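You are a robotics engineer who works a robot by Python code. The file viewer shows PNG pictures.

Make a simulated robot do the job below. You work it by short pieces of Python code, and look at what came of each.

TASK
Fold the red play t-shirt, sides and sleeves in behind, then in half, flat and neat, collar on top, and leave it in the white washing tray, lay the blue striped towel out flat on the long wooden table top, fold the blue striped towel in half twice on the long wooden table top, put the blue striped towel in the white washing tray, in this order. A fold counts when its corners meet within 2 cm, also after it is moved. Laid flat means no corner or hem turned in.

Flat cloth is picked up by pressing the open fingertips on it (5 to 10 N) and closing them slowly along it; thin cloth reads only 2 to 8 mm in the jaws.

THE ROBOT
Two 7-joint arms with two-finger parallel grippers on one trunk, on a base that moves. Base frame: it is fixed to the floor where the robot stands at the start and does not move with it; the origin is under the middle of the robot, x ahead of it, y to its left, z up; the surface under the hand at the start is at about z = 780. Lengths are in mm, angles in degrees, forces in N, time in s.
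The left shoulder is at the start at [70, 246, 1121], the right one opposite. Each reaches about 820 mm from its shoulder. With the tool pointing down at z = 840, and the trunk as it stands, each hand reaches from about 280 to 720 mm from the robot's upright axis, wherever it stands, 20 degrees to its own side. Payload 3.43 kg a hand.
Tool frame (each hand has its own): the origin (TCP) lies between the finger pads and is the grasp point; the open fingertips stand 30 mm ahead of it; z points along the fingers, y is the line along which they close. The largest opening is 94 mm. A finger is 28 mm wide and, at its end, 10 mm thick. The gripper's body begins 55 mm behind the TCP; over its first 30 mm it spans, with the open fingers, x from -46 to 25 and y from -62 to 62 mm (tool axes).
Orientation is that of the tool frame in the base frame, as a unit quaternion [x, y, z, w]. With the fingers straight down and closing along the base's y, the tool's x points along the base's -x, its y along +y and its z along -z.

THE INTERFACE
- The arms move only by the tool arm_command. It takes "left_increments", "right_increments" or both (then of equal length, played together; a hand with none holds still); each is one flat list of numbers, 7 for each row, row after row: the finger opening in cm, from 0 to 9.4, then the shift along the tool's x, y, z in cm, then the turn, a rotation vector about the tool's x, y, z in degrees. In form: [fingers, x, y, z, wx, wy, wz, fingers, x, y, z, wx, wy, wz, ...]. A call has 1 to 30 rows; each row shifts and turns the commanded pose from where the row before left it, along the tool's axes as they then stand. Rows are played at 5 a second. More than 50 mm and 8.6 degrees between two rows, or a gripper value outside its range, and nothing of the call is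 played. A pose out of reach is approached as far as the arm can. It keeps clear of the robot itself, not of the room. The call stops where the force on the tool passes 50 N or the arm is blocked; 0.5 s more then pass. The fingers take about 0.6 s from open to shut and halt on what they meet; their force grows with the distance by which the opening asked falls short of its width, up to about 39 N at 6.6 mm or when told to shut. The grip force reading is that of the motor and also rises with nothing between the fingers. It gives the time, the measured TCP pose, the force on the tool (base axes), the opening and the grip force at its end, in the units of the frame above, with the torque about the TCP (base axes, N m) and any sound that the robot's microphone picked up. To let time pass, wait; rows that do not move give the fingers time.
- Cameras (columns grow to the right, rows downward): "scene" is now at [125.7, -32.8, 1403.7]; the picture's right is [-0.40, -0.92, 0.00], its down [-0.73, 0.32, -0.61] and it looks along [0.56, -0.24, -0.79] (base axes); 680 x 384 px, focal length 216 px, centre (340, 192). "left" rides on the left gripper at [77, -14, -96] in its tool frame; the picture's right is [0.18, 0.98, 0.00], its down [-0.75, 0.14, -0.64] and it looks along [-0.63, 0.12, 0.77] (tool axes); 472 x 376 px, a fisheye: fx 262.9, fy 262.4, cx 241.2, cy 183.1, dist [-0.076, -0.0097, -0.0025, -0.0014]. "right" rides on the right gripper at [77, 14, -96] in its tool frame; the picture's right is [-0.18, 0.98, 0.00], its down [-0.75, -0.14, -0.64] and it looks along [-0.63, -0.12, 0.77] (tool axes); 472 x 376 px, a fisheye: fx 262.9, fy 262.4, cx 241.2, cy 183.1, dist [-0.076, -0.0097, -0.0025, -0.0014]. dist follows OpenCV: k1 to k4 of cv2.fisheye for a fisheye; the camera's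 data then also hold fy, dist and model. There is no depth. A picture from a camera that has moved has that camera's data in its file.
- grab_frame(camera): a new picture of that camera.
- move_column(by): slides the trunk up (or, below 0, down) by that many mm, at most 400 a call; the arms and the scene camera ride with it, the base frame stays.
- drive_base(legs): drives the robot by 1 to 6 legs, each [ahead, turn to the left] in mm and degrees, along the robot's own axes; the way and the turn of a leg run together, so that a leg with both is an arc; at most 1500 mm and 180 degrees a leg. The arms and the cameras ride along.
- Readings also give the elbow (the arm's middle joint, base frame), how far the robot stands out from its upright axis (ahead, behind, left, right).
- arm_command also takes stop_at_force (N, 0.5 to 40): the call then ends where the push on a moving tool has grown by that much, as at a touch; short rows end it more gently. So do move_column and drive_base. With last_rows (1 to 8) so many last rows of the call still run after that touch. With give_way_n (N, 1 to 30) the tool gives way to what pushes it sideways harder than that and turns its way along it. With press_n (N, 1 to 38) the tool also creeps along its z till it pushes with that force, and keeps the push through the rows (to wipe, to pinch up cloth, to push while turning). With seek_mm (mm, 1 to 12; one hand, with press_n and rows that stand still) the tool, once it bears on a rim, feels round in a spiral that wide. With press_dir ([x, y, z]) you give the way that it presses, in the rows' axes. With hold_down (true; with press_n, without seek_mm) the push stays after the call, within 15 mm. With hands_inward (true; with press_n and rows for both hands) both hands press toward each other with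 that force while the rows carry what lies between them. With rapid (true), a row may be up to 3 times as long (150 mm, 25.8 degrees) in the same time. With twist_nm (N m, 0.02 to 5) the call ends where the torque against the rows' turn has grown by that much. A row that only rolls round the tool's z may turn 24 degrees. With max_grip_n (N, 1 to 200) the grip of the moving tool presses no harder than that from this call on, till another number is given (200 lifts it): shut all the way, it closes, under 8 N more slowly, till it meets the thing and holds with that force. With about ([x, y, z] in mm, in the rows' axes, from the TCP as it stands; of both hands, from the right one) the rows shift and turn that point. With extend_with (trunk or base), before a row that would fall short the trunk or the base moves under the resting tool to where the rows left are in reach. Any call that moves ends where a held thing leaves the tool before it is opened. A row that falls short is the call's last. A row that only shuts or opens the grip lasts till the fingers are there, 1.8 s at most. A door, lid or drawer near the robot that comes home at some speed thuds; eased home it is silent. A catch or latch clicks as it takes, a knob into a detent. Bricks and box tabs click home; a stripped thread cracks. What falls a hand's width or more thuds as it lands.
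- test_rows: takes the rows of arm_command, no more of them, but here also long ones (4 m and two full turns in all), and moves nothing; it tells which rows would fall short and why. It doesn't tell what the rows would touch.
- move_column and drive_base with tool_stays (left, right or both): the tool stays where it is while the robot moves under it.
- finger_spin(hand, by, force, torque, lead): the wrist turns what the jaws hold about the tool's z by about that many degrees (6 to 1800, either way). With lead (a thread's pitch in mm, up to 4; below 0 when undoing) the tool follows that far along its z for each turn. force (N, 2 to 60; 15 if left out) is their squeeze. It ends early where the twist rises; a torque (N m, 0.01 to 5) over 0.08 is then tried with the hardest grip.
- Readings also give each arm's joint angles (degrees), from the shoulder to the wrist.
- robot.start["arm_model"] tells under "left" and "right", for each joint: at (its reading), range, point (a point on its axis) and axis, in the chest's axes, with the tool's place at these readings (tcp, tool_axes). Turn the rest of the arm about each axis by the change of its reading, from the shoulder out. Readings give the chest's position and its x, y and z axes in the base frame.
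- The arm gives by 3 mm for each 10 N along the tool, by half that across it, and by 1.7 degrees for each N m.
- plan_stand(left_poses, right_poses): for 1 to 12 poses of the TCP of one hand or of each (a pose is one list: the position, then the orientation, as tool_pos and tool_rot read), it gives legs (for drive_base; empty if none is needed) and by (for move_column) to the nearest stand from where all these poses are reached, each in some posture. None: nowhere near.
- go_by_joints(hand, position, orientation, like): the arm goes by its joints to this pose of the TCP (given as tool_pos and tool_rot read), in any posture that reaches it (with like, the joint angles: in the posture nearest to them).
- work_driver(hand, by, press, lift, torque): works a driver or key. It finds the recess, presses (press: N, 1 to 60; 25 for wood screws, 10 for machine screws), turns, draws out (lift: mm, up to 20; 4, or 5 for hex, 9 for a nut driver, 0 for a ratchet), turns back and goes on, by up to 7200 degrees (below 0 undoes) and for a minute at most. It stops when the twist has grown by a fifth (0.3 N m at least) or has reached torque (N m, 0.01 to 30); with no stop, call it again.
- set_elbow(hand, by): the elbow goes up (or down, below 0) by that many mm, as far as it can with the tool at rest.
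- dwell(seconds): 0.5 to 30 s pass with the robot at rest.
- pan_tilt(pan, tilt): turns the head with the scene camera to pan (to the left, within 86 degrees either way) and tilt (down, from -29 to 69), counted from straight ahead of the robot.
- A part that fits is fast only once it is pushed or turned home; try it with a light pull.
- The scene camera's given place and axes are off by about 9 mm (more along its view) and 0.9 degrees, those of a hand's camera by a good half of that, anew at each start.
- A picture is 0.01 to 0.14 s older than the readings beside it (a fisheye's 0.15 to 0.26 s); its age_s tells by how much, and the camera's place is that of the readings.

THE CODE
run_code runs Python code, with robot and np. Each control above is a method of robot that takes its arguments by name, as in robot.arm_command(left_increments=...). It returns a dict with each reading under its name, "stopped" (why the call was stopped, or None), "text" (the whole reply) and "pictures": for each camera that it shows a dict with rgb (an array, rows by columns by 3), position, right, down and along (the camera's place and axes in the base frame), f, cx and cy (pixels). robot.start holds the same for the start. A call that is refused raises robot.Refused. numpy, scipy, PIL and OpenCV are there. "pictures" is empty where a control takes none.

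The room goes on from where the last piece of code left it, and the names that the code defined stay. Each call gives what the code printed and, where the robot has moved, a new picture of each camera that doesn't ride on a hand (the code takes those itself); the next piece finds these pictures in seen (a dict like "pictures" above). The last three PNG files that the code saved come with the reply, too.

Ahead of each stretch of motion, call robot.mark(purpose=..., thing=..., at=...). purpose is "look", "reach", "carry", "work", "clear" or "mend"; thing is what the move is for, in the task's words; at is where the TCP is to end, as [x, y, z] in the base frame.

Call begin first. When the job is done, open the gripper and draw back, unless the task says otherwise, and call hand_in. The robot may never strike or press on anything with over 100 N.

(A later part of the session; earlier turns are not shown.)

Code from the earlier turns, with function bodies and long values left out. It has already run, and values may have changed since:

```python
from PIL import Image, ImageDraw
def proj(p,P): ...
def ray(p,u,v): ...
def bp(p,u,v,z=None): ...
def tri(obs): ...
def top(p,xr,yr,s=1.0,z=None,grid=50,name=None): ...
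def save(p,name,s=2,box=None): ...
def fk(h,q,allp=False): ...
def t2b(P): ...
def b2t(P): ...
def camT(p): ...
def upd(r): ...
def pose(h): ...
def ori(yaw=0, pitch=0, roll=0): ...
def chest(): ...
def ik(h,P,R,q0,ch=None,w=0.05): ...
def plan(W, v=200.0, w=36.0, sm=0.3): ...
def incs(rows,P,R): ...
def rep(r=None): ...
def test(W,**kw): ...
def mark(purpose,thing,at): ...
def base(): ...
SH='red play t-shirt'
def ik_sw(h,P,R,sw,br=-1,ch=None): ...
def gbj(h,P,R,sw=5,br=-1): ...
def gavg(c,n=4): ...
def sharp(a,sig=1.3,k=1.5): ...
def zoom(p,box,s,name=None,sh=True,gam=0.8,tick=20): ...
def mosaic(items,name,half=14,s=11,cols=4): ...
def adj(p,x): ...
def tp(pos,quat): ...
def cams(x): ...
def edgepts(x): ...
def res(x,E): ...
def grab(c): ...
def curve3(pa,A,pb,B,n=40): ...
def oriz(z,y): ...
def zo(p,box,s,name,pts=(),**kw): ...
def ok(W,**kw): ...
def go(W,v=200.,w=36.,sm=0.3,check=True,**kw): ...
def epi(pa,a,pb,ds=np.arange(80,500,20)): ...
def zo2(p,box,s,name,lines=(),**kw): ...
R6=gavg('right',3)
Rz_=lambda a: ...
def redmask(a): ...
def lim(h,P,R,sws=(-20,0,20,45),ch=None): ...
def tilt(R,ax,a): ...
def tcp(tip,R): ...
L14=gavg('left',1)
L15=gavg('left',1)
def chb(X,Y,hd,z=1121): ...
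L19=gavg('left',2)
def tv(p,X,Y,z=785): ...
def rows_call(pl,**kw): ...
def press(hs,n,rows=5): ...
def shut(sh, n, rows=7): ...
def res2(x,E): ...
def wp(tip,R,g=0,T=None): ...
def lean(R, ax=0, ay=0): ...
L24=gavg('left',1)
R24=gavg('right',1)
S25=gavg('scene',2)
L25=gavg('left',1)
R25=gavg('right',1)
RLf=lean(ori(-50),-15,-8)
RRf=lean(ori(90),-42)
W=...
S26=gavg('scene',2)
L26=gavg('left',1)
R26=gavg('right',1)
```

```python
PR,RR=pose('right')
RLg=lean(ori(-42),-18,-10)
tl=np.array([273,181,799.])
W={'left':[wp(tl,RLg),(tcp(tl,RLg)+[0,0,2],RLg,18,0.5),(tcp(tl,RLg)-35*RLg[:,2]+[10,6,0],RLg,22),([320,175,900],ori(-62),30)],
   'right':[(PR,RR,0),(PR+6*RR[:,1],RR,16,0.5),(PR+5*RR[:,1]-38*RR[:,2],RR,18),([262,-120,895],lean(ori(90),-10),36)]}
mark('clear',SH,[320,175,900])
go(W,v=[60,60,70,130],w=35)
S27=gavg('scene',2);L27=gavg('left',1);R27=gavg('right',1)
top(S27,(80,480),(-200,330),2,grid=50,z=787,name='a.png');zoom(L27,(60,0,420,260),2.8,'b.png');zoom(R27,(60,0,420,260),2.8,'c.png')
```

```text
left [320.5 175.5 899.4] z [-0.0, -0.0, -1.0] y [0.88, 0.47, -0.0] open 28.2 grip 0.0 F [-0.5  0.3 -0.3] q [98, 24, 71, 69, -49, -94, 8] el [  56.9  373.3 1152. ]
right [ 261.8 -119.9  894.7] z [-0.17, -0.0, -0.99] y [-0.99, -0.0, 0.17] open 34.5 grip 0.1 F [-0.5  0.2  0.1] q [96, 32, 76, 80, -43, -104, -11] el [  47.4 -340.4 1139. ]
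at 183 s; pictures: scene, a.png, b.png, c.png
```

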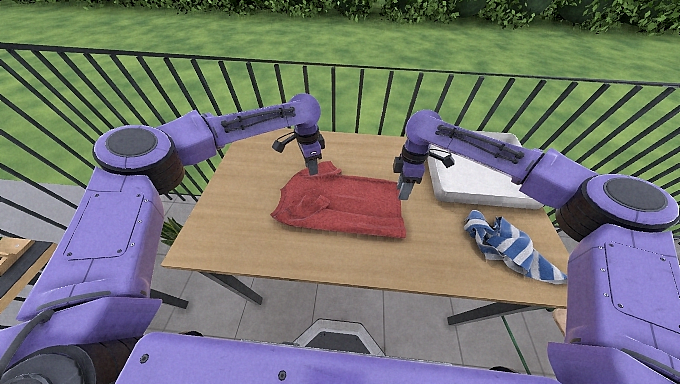

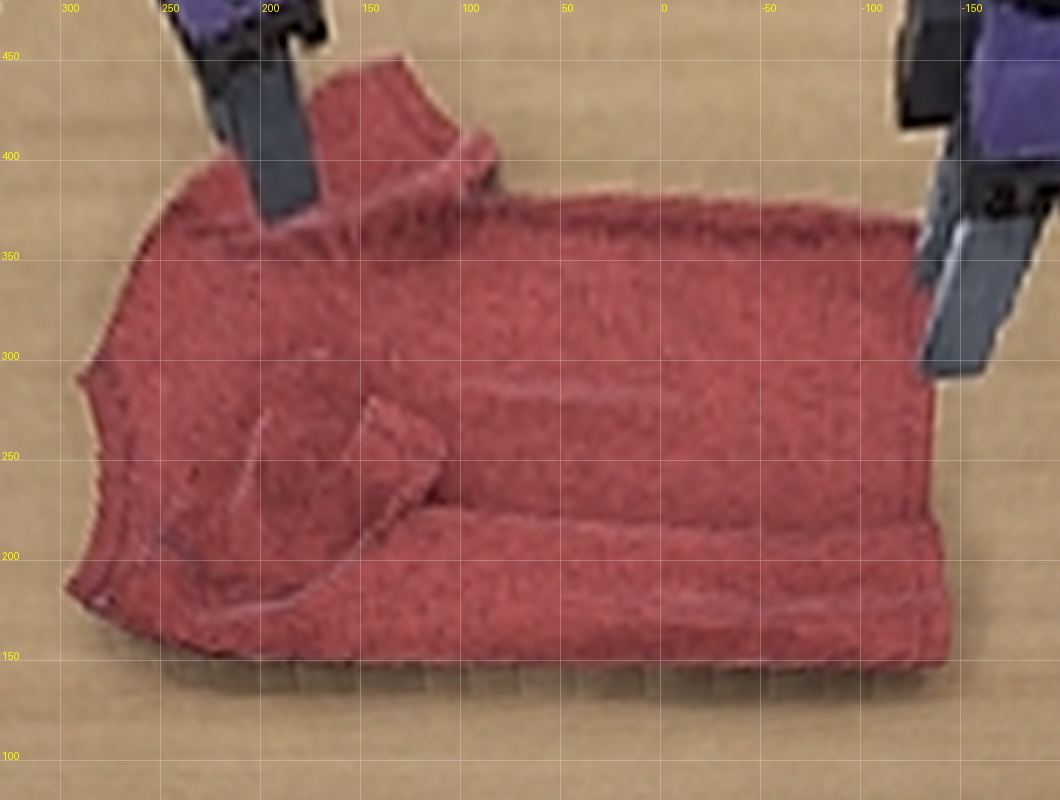

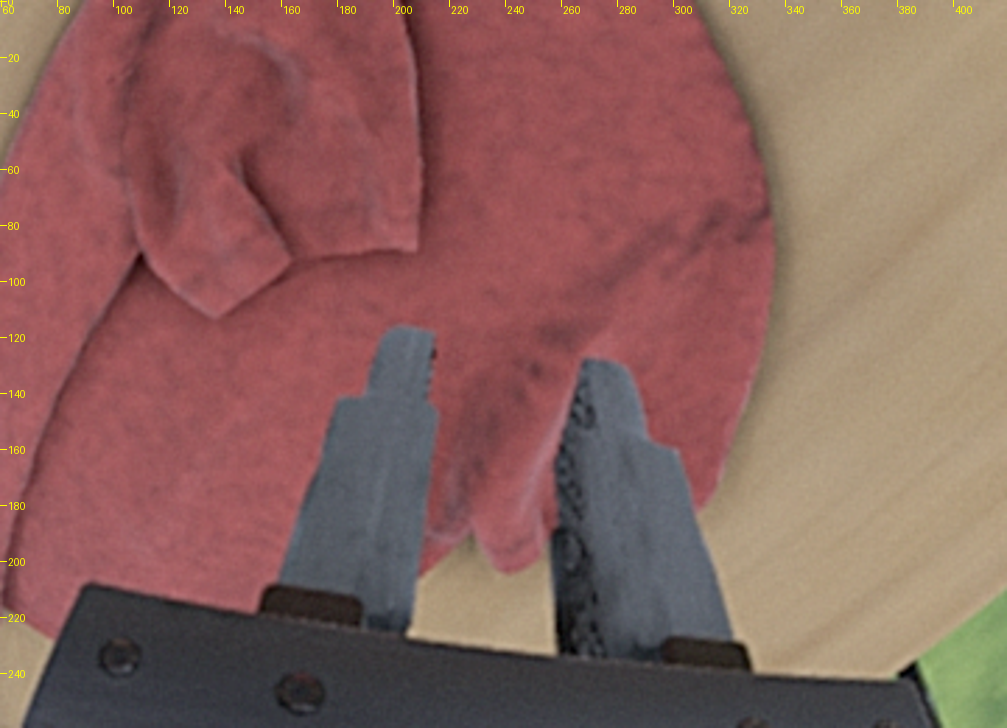

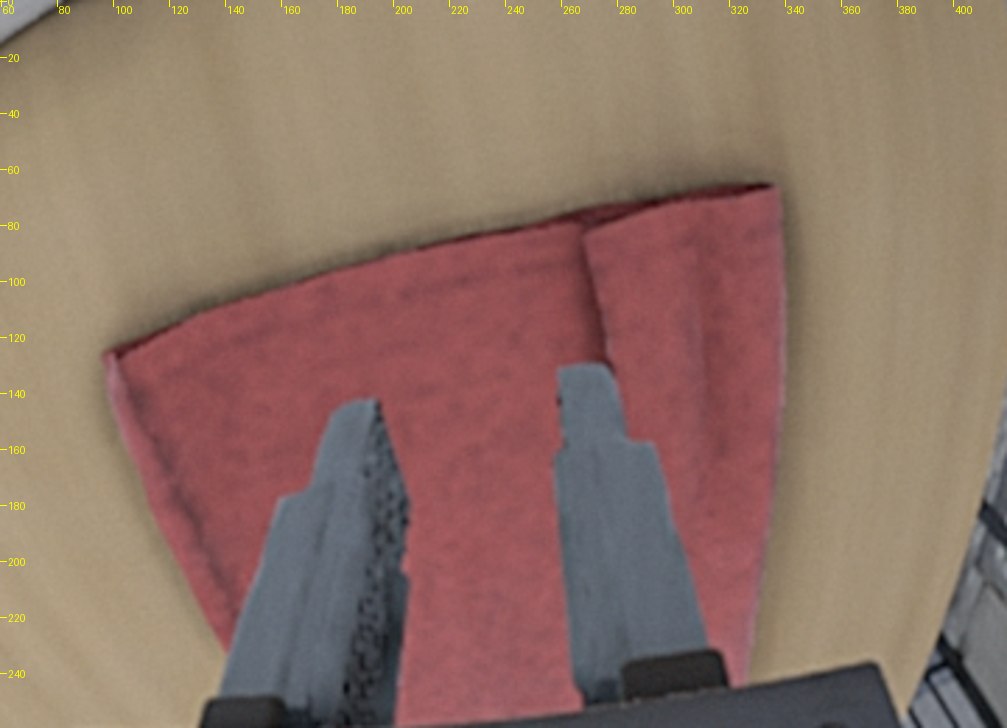

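```python
mark('reach',SH,[432,160,815])
r=upd(robot.drive_base(legs=[[110,0]])); print(r['stopped'],base()); rep()
S28=gavg('scene',2);L28=gavg('left',2);R28=gavg('right',2)
top(S28,(100,500),(-200,330),2,grid=50,z=785,name='a.png');top(L28,(300,500),(30,300),3.5,grid=25,z=785,name='b.png');top(R28,(280,440),(-180,50),3.5,grid=25,z=784,name='c.png')
```

```text
None (array([-174.1,   34.9]), 0.3999999999999986)
left [431.3 176.1 898.4] z [-0.0, -0.0, -1.0] y [0.88, 0.47, -0.0] open 28.2 grip 0.1 F [-0.6  0.3 -0.2] q [98, 24, 71, 69, -49, -94, 8] el [ 166.7  374.7 1152. ]
right [ 372.5 -119.1  893.6] z [-0.17, 0.0, -0.99] y [-0.99, -0.0, 0.17] open 34.5 grip 0.1 F [-0.1 -0.1  0.4] q [96, 32, 76, 80, -43, -104, -11] el [ 156.2 -339.3 1139. ]
at 185 s; pictures: scene, a.png, b.png, c.png
```

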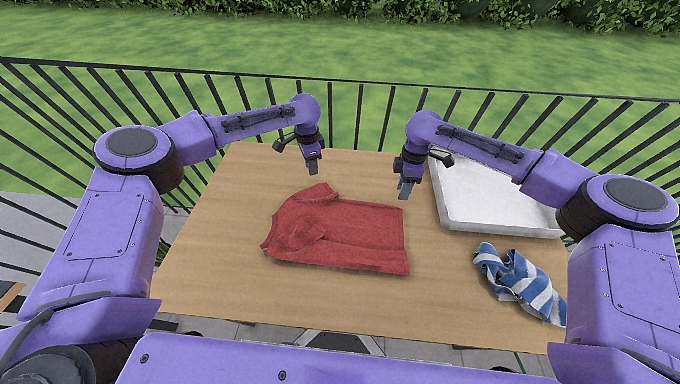

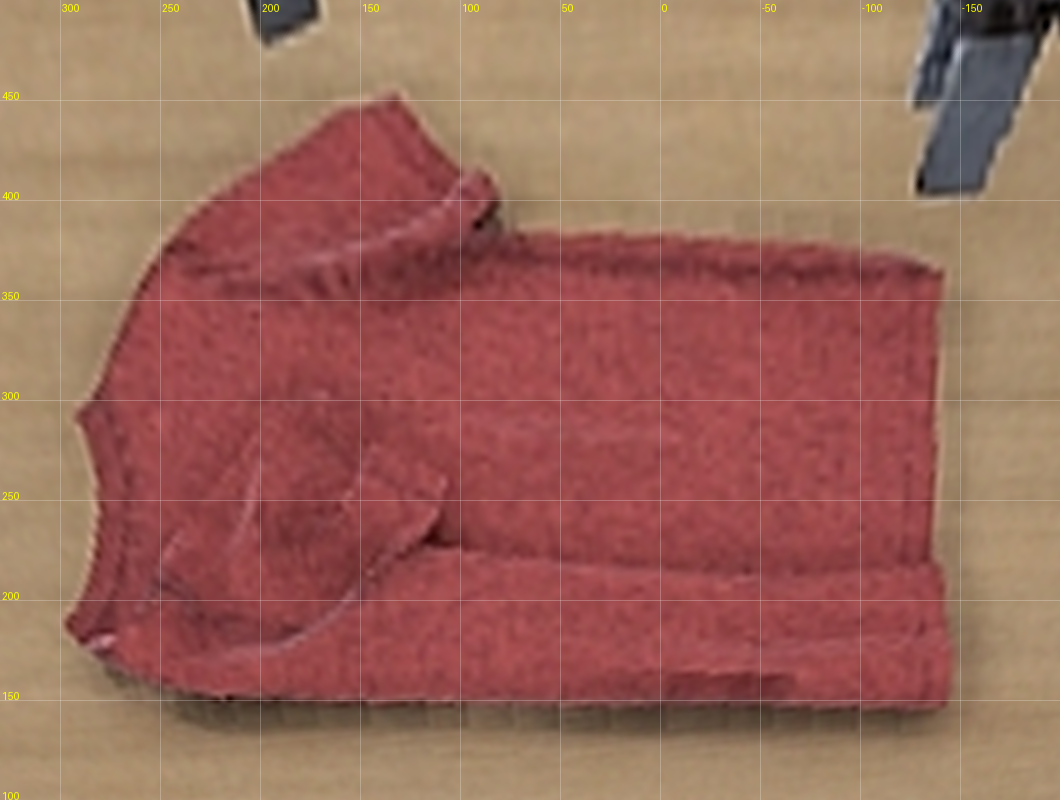

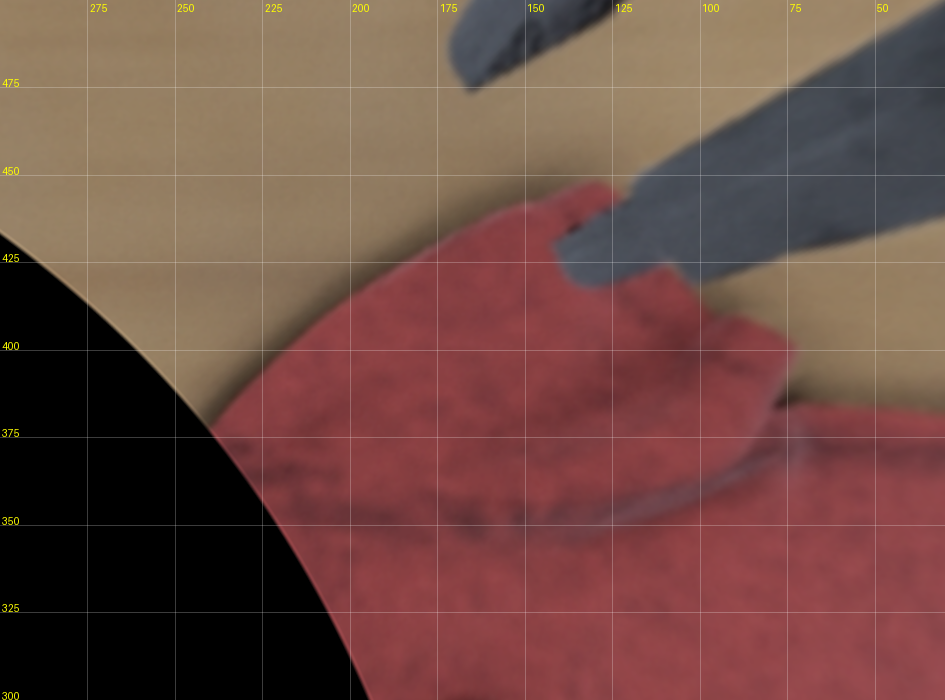

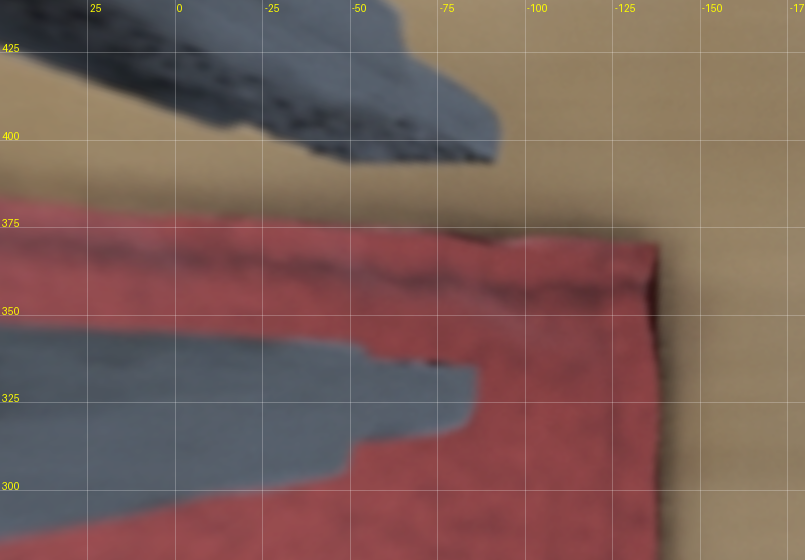

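```python
nL=np.array([0.927,0.375,0])
mark('reach',SH,[428,149,813])
W={'left':[([429,151,850],ori(-68),32),([428.5,149.5,815],ori(-68),32)],'right':[([358,-119,850],ori(90),30),([357.5,-119,815],ori(90),30)]}
go(W,v=[130,70],quiet=True)
press(['left','right'],6,rows=7)
L29=gavg('left',1);R29=gavg('right',1); zoom(L29,(140,40,340,220),4,'b.png');zoom(R29,(130,40,330,220),4,'c.png')
```

```text
left [427.3 149.8 813.1] z [0.0, -0.0, -1.0] y [0.93, 0.37, 0.0] open 31.2 grip 0.1 F [0.3 1.  6.2] q [90, 18, 68, 63, -55, -84, -1] el [ 176.1  345.2 1109. ]
right [ 356.6 -119.   812.3] z [-0.0, -0.0, -1.0] y [-1.0, -0.0, 0.0] open 30.3 grip 0.0 F [ 0.4 -1.   5.4] q [89, 36, 72, 90, -66, -86, -11] el [ 146.5 -358.1 1106. ]
at 188 s; pictures: scene, b.png, c.png
```

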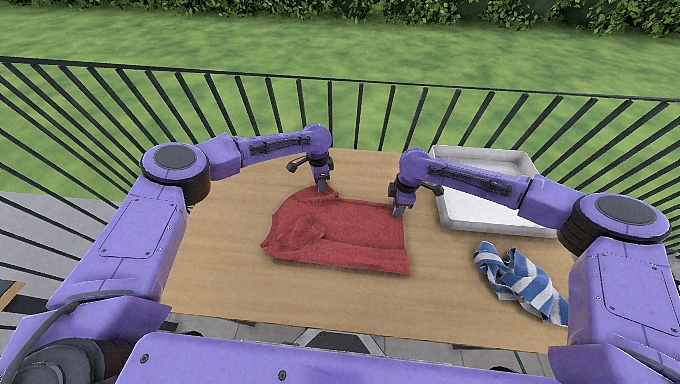

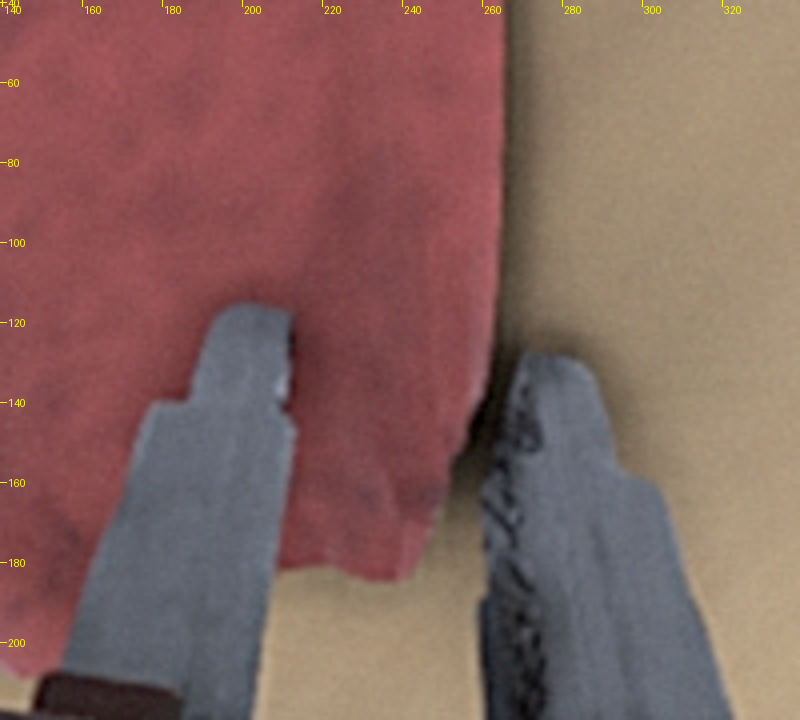

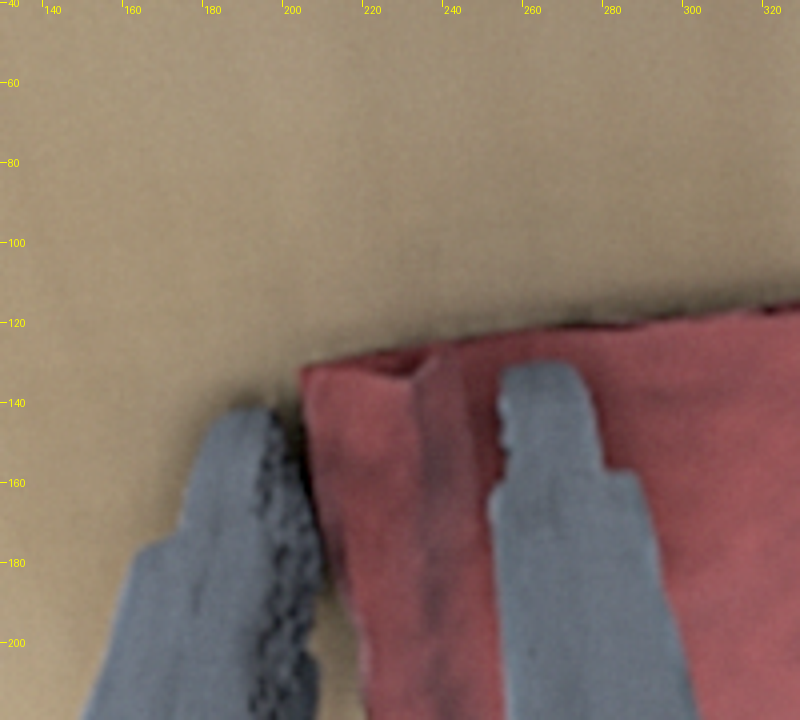

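```python
shut({'left':-13*nL,'right':[-13,0,0]},6,rows=6)
L29=gavg('left',1);R29=gavg('right',1); zoom(L29,(140,40,340,220),4,'b.png');zoom(R29,(130,40,330,220),4,'c.png')
```

```text
left [415.1 144.2 813. ] z [0.01, -0.01, -1.0] y [0.93, 0.37, 0.0] open 3.9 grip 5.1 F [1.5 0.8 6.2] q [92, 19, 67, 68, -56, -82, 2] el [ 174.9  352.2 1114. ]
right [ 344.  -118.6  812.4] z [0.01, -0.0, -1.0] y [-1.0, -0.0, -0.01] open 2.4 grip 38.6 F [2.2 0.2 5.5] q [90, 38, 72, 93, -67, -85, -9] el [ 142.6 -365.6 1109. ]
at 190 s; pictures: scene, b.png, c.png
```

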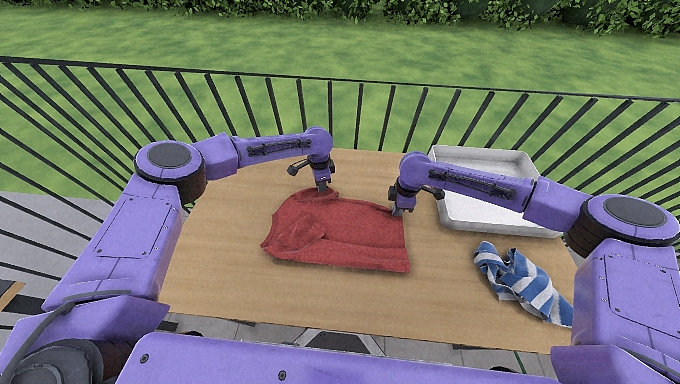

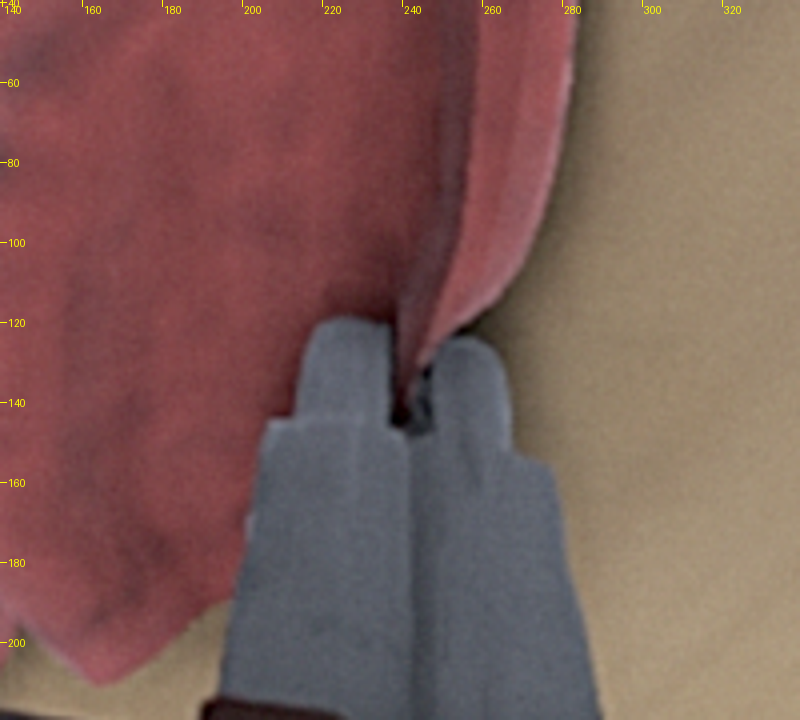

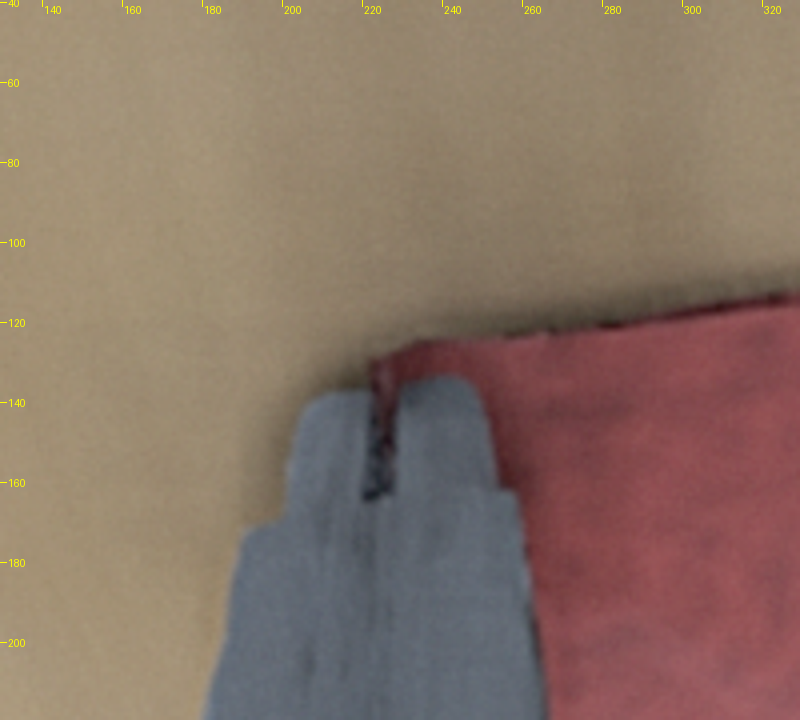

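```python
RLf=lean(ori(-132),14,-8); RRf=lean(ori(90),42)
W={'left':[wp([408,158,815],lean(ori(-66),0,-8)),wp([368,166,851],lean(ori(-75),0,-16)),wp([313,166,874],lean(ori(-92),2,-22)),wp([259,163,861],lean(ori(-108),8,-16)),wp([217,166,829],lean(ori(-124),13,-10)),wp([197,173,808],RLf)],
   'right':[wp([342,-119,793],ori(90)),wp([331,-119,804],lean(ori(90),6)),wp([314,-119,811],lean(ori(90),16)),wp([300,-119,809],lean(ori(90),27)),wp([290,-119,802],lean(ori(90),37)),wp([285,-119,796],RRf)]}
mark('work',SH,[190,177,835])
go(W,v=100,w=30)
S30=gavg('scene',2);L30=gavg('left',1);R30=gavg('right',1)
top(S30,(80,480),(-200,330),2,grid=50,z=787,name='a.png');zoom(L30,(60,0,420,260),2.8,'b.png');zoom(R30,(60,0,420,260),2.8,'c.png')
```

```text
left [190.  176.5 835.6] z [0.23, -0.13, -0.96] y [0.73, -0.63, 0.26] open 2.7 grip 39.0 F [1.1 0.4 0.9] q [93, 58, 66, 138, -97, -77, -23] el [  66.9  512.9 1116. ]
right [ 263.9 -119.6  815.5] z [0.67, 0.0, -0.75] y [-0.75, 0.01, -0.67] open 2.4 grip 39.5 F [ 0.7 -1.3 -0.7] q [87, 52, 60, 133, -135, -85, 38] el [  93.8 -423.2 1093. ]
at 195 s; pictures: scene, a.png, b.png, c.png
```

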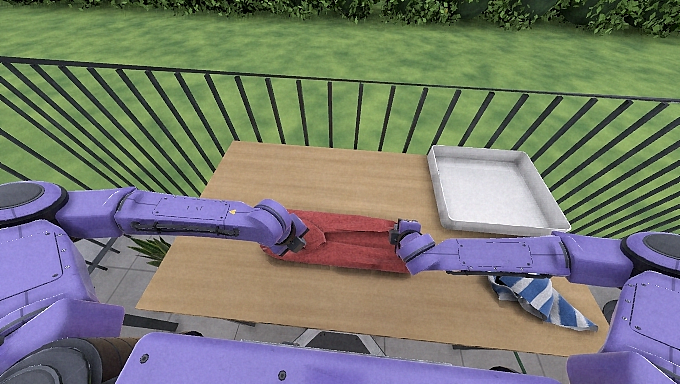

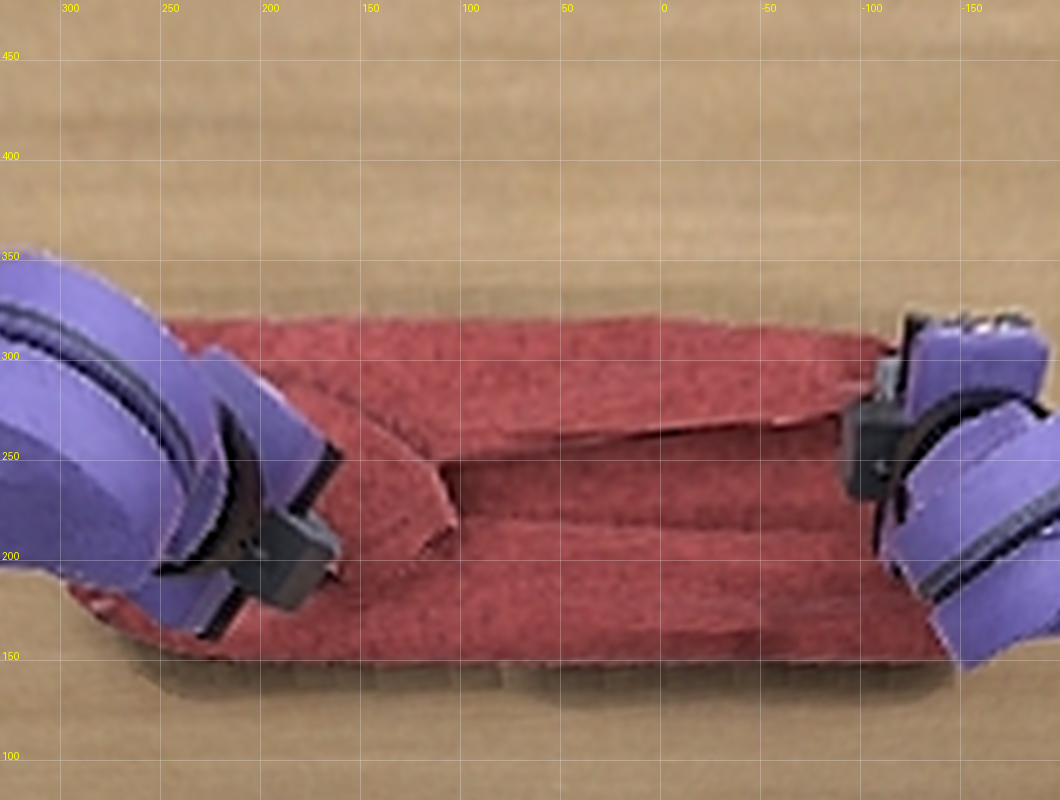

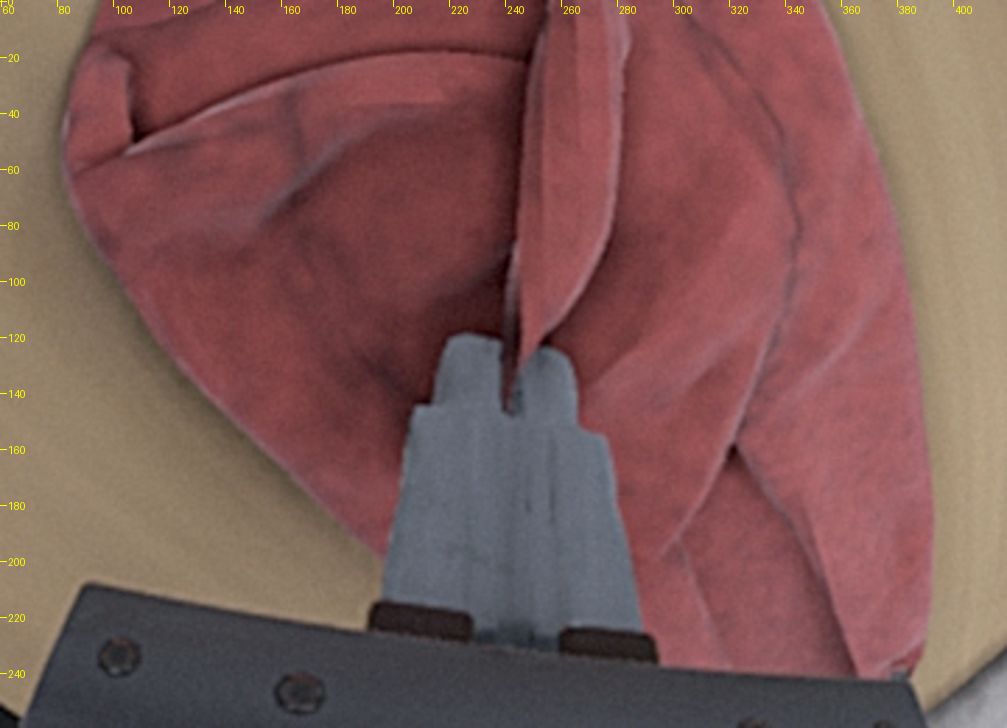

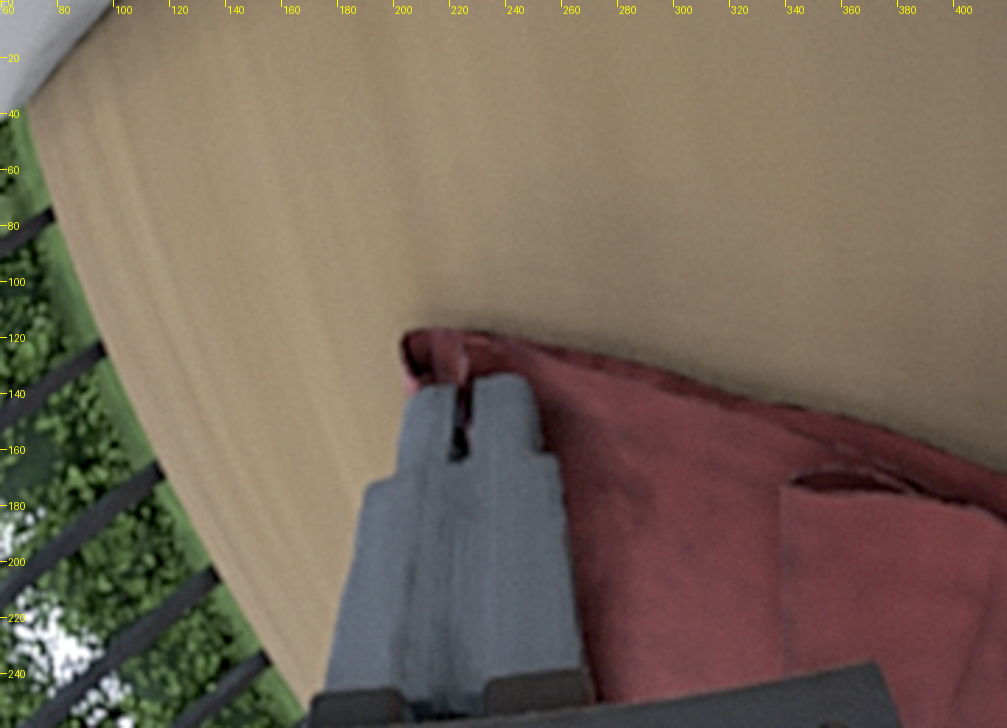

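```python
PL,RL=pose('left');PR,RR=pose('right')
dl=-RL[:,1].copy(); dl[2]=0; dl/=np.linalg.norm(dl)
RLv=lean(ori(-132),4,-4)
tl=PL+30*RL[:,2]
W={'left':[(PL+6*dl+[0,0,-2],RL,16,0.5),wp(tl+32*dl+[0,0,1],RLv,16),wp(tl+42*dl+[0,0,35],RLv,20),([235,290,925],ori(-120),40)],
   'right':[(PR-5*RR[:,1]+[-2,0,0],RR,14,0.5),(PR+[-30,0,8],RR,14),(PR+[-38,0,45],RR,18),([215,-175,930],lean(ori(70),10),40)]}
mark('clear',SH,[235,290,925])
go(W,v=[60,60,90,150],w=35)
S31=gavg('scene',2);L31=gavg('left',1);R31=gavg('right',1)
top(S31,(80,400),(-200,330),2.2,grid=50,z=787,name='a.png');zoom(L31,(60,0,420,260),2.8,'b.png');zoom(R31,(60,0,420,260),2.8,'c.png')
```

```text
left [234.4 289.8 925.2] z [0.0, 0.0, -1.0] y [0.87, -0.5, -0.0] open 38.7 grip 0.1 F [-0.5  0.2  0.1] q [109, 69, 68, 125, -56, -100, -35] el [  16.7  542.  1153. ]
right [ 215.  -174.   930.6] z [0.17, 0.0, -0.98] y [-0.93, 0.34, -0.16] open 38.4 grip 0.0 F [ 0.1 -0.8  0.2] q [107, 68, 72, 137, -68, -96, 28] el [  26.8 -469.8 1151. ]
at 198 s; pictures: scene, a.png, b.png, c.png
```

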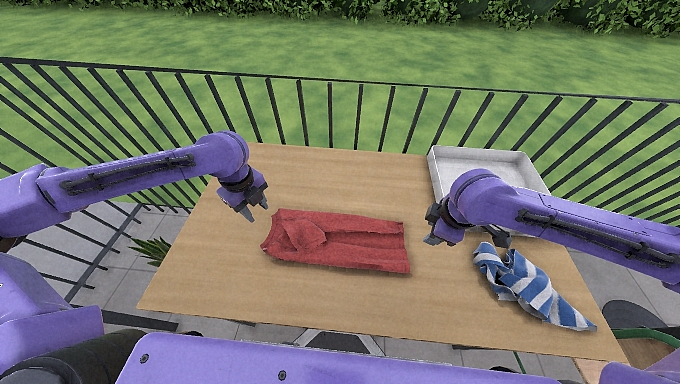

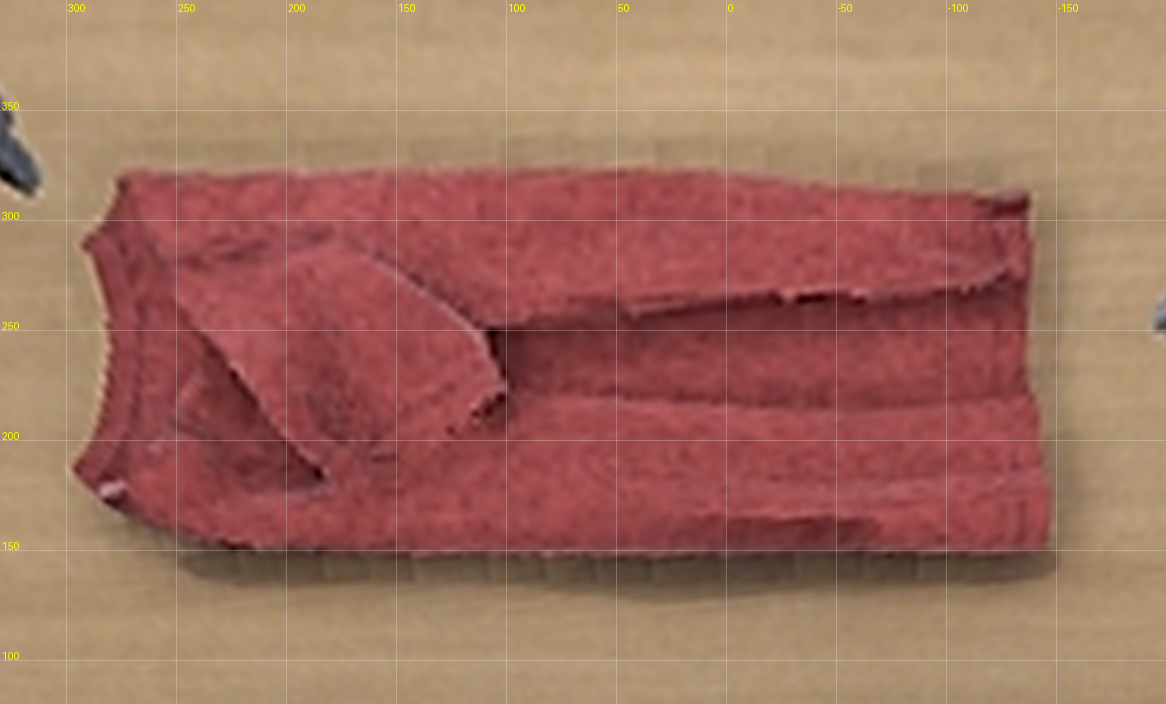

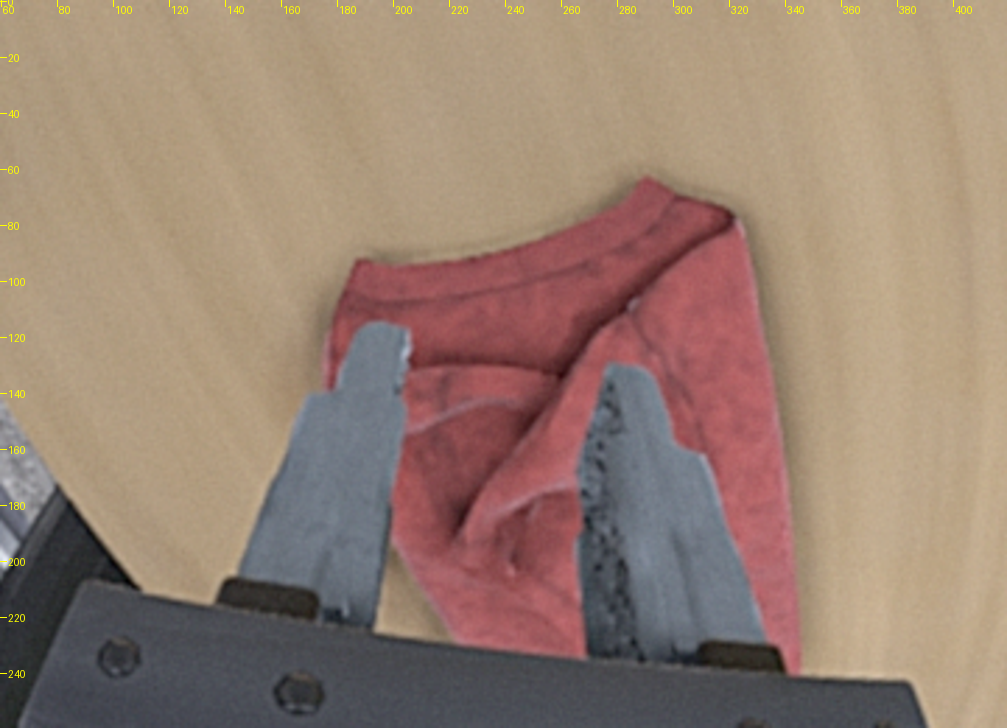

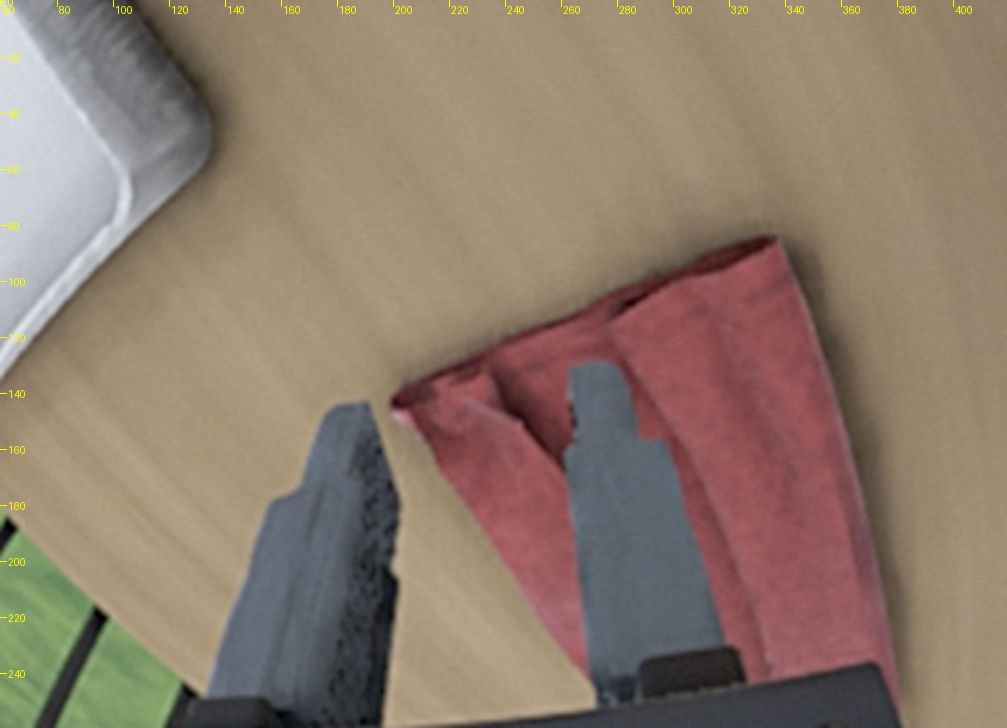

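```python
ims=[zoom(p,(0,0,472,376),1.6,gam=0.6,tick=40) for p in (R26,L19,L14,R6)]
M=Image.new('RGB',(ims[0].width*2,ims[0].height*2))
for i,im in enumerate(ims): M.paste(im,((i%2)*im.width,(i//2)*im.height))
M.save('a.png')
zoom(S31,(415,135,585,245),7,'b.png'); zoom(L15,(175,0,335,150),6,'c.png')
for p in (R26,L19,L14,R6): print(p['position'])
```

```text
[ 240.9 -201.4  901.6]
[101.9 244.  987.7]
[ 366.4  177.8 1318.4]
[ 234.  -103.6 1277.6]
at 198 s; pictures: a.png, b.png, c.png
```

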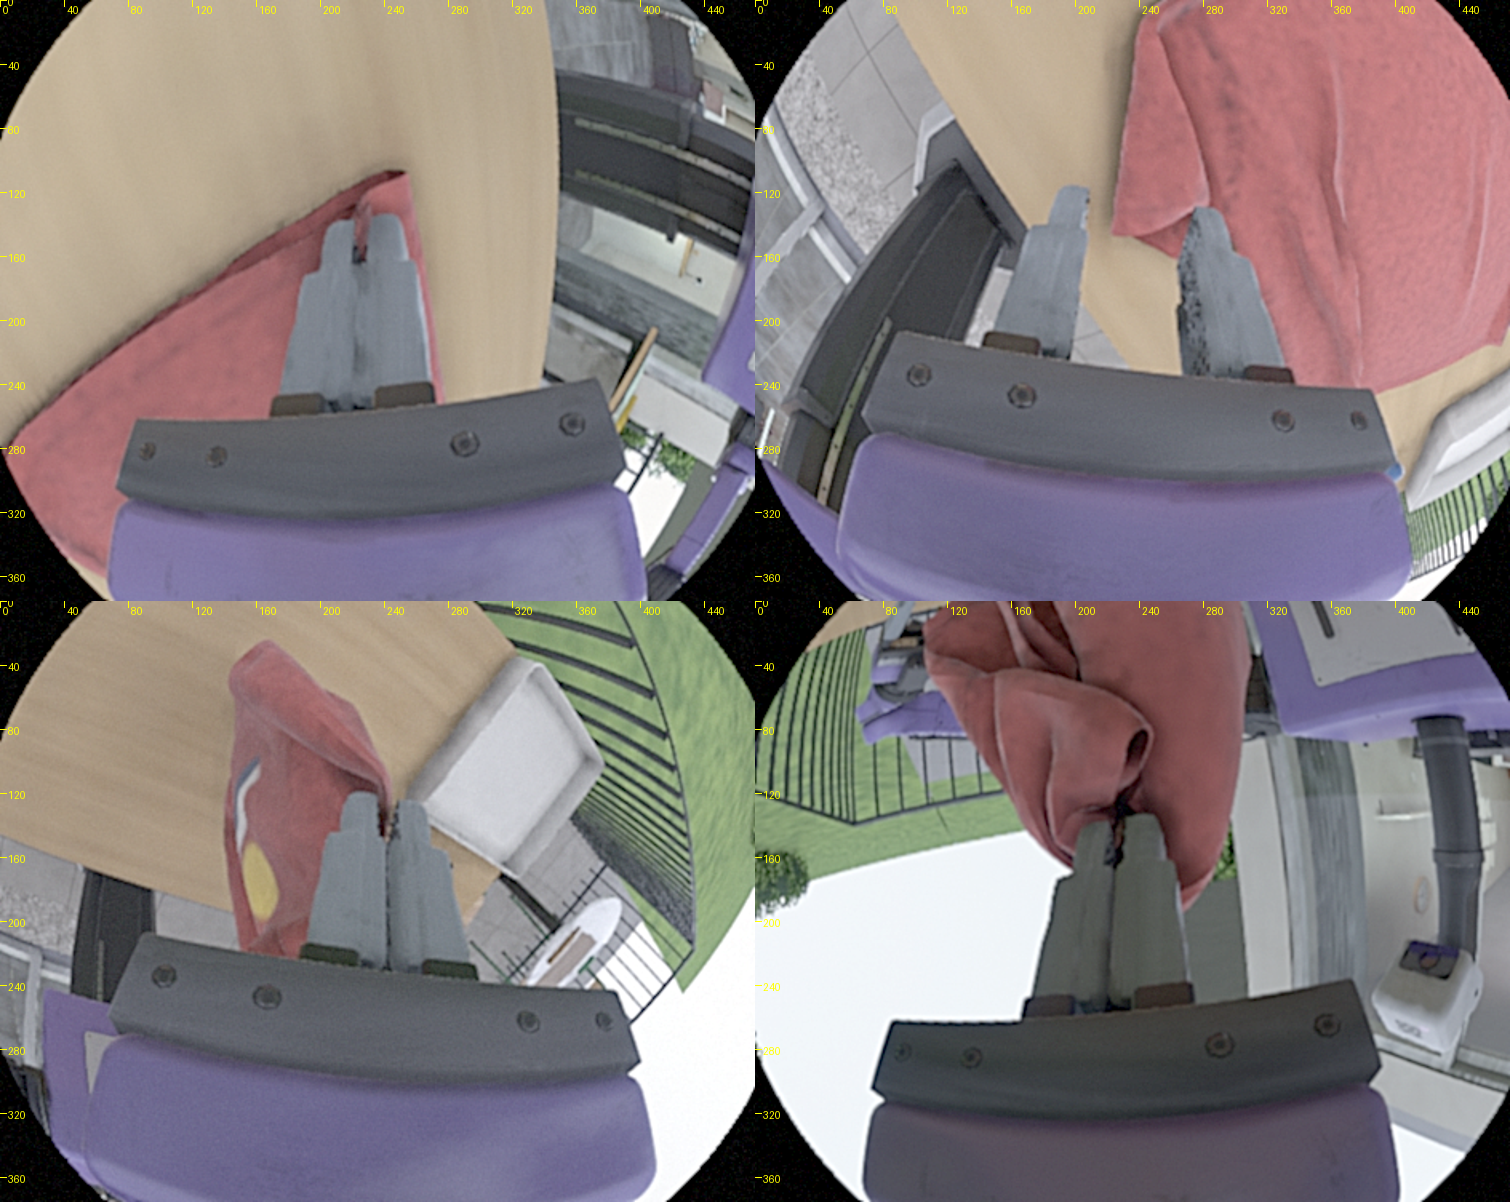

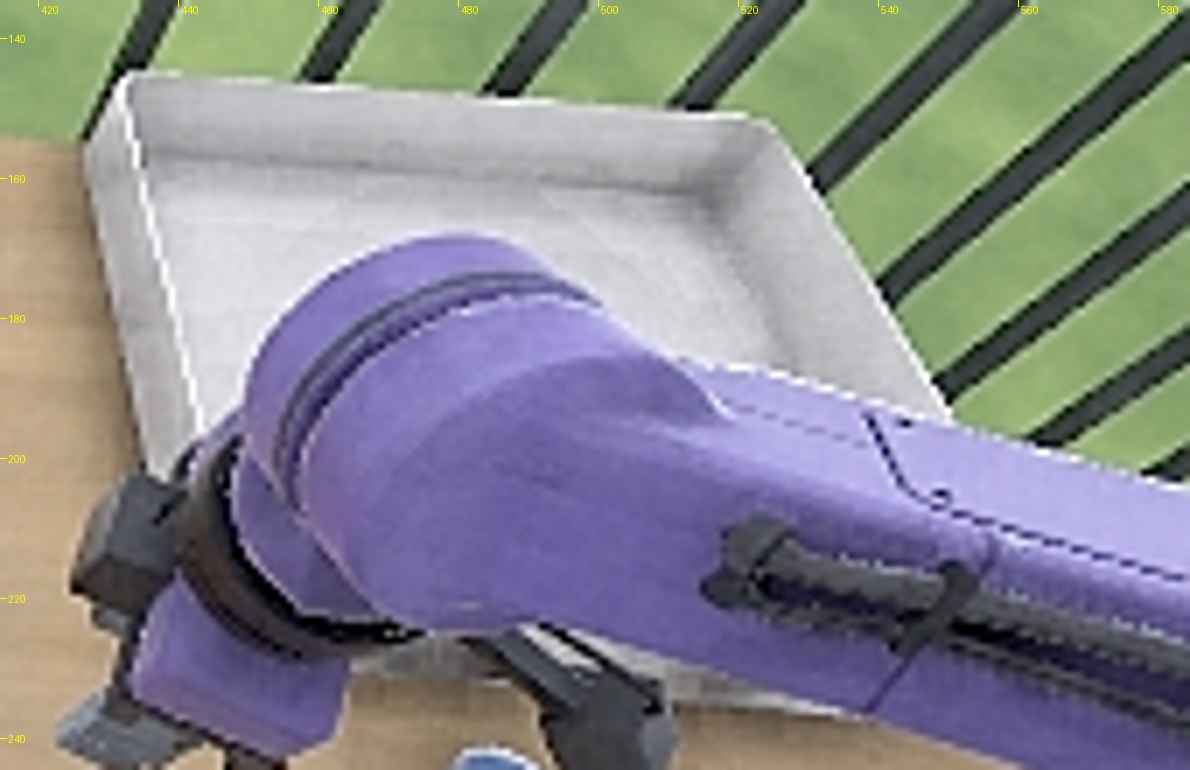

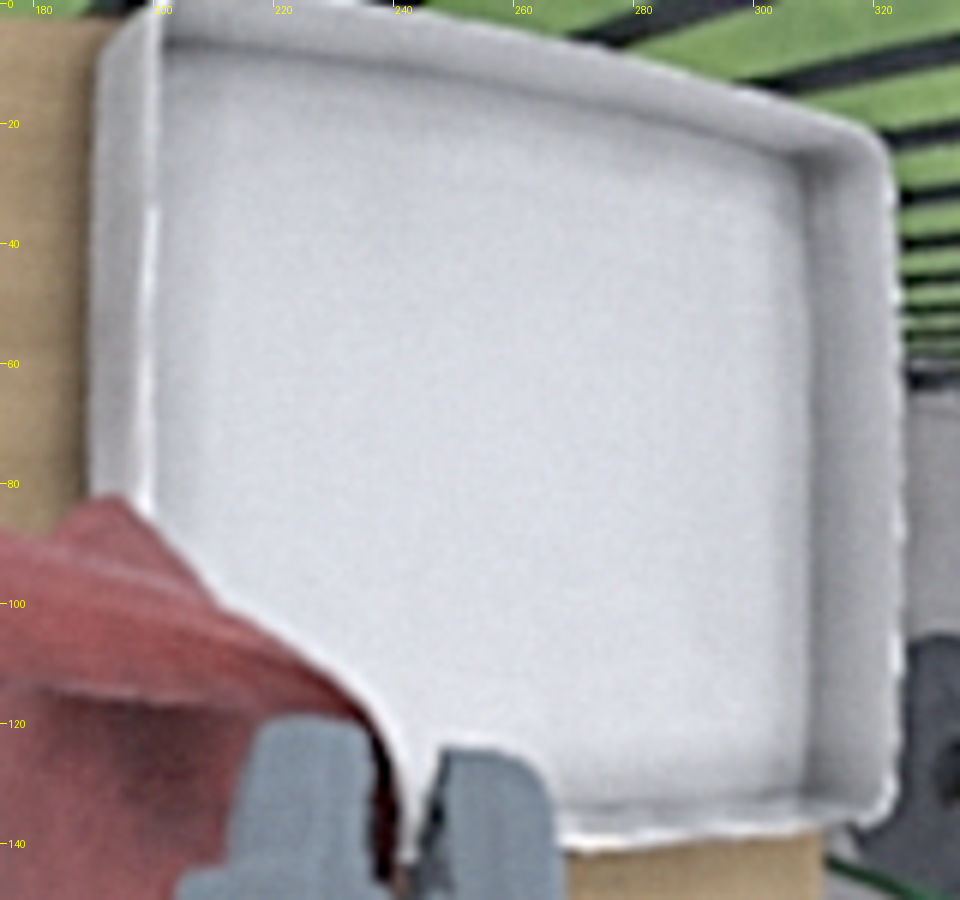

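```python
# column silhouettes -> tangent lines in robot frame
import matplotlib; matplotlib.use('Agg')
obs=[(R26,(355,46),(-284.1,29.6)),(R26,(355,118),(-284.1,29.6)),(L19,(40,200),(-284.1,29.6)),(L19,(140,190),(-284.1,29.6)),(L14,(48,200),(-212.7,35.6)),(L14,(94,190),(-212.7,35.6))]
for p,uv,b in obs:
    d=ray(p,*uv)[:2]; d/=np.linalg.norm(d); n=np.array([-d[1],d[0]]); o=p['position'][:2]-b
    print('normal',np.round(n,2).tolist(),'offset',round(float(n@o)))
# tray
print('rim FR',tri([(S31,523,152),(L15,320,22)]),'rim NR',tri([(S30,569,229),(L15,322,135)]))
for z in(783,):
    print('floor',[bp(L15,u,v,z).round() for u,v in((205,7),(250,12),(308,26),(309,80),(308,133),(275,135))], bp(L15,189,60,780))
    print('floor S',[bp(S31,u,v,z).round() for u,v in((440,157),(515,163),(528,186))],[bp(S31,u,v,780).round() for u,v in((427,157),(435,200),(535,236))])
top(S30,(280,680),(-680,-240),2,z=845,grid=50,name='a.png');top(L15,(280,680),(-680,-240),2,z=845,grid=50,name='b.png')
```

```text
Traceback (most recent call last):
  File "code71", line 3, in <module>
    import matplotlib; matplotlib.use('Agg')
    ^^^^^^^^^^^^^^^^^
ModuleNotFoundError: No module named 'matplotlib'
at 198 s; pictures: none, as the robot has not moved
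```

```python
obs=[(R26,(355,46),(-284.1,29.6)),(R26,(355,118),(-284.1,29.6)),(L19,(40,200),(-284.1,29.6)),(L19,(140,190),(-284.1,29.6)),(L14,(48,200),(-212.7,35.6)),(L14,(94,190),(-212.7,35.6))]
for p,uv,b in obs:
    d=ray(p,*uv)[:2]; d/=np.linalg.norm(d); n=np.array([-d[1],d[0]]); o=p['position'][:2]-b
    print('normal',np.round(n,2).tolist(),'offset',round(float(n@o)))
print('rim FR',tri([(S31,523,152),(L15,320,22)]),'rim NR',tri([(S30,569,229),(L15,322,135)]))
for z in(783,):
    print('floor',[bp(L15,u,v,z).round() for u,v in((205,7),(250,12),(308,26),(309,80),(308,133),(275,135))], bp(L15,189,60,780))
    print('floor S',[bp(S31,u,v,z).round() for u,v in((440,157),(515,163),(528,186))],[bp(S31,u,v,780).round() for u,v in((427,157),(435,200),(535,236))])
top(S30,(280,680),(-680,-240),2,z=845,grid=50,name='a.png');top(L15,(280,680),(-680,-240),2,z=845,grid=50,name='b.png')
```

```text
normal [-0.19, -0.98] offset 128
normal [-0.47, -0.88] offset -45
normal [0.18, -0.98] offset -143
normal [0.57, -0.82] offset 43
normal [0.05, -1.0] offset -111
normal [0.35, -0.94] offset 67
rim FR (array([ 633.4, -603.3,  840.4]), [1.809639001458715, 1.809639001458756]) rim NR (array([ 305.5, -605.4,  843.8]), [1.6208120240169137, 1.620812024016825])
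floor [array([ 626., -292.,  783.]), array([ 630., -412.,  783.]), array([ 630., -609.,  783.]), array([ 458., -609.,  783.]), array([ 301., -612.,  783.]), array([ 300., -491.,  783.])] [ 488.2 -259.9  780. ]
floor S [array([ 634., -315.,  783.]), array([ 633., -613.,  783.]), array([ 515., -616.,  783.])] [array([ 632., -263.,  780.]), array([ 416., -261.,  780.]), array([ 308., -556.,  780.])]
at 198 s; pictures: a.png, b.png
```

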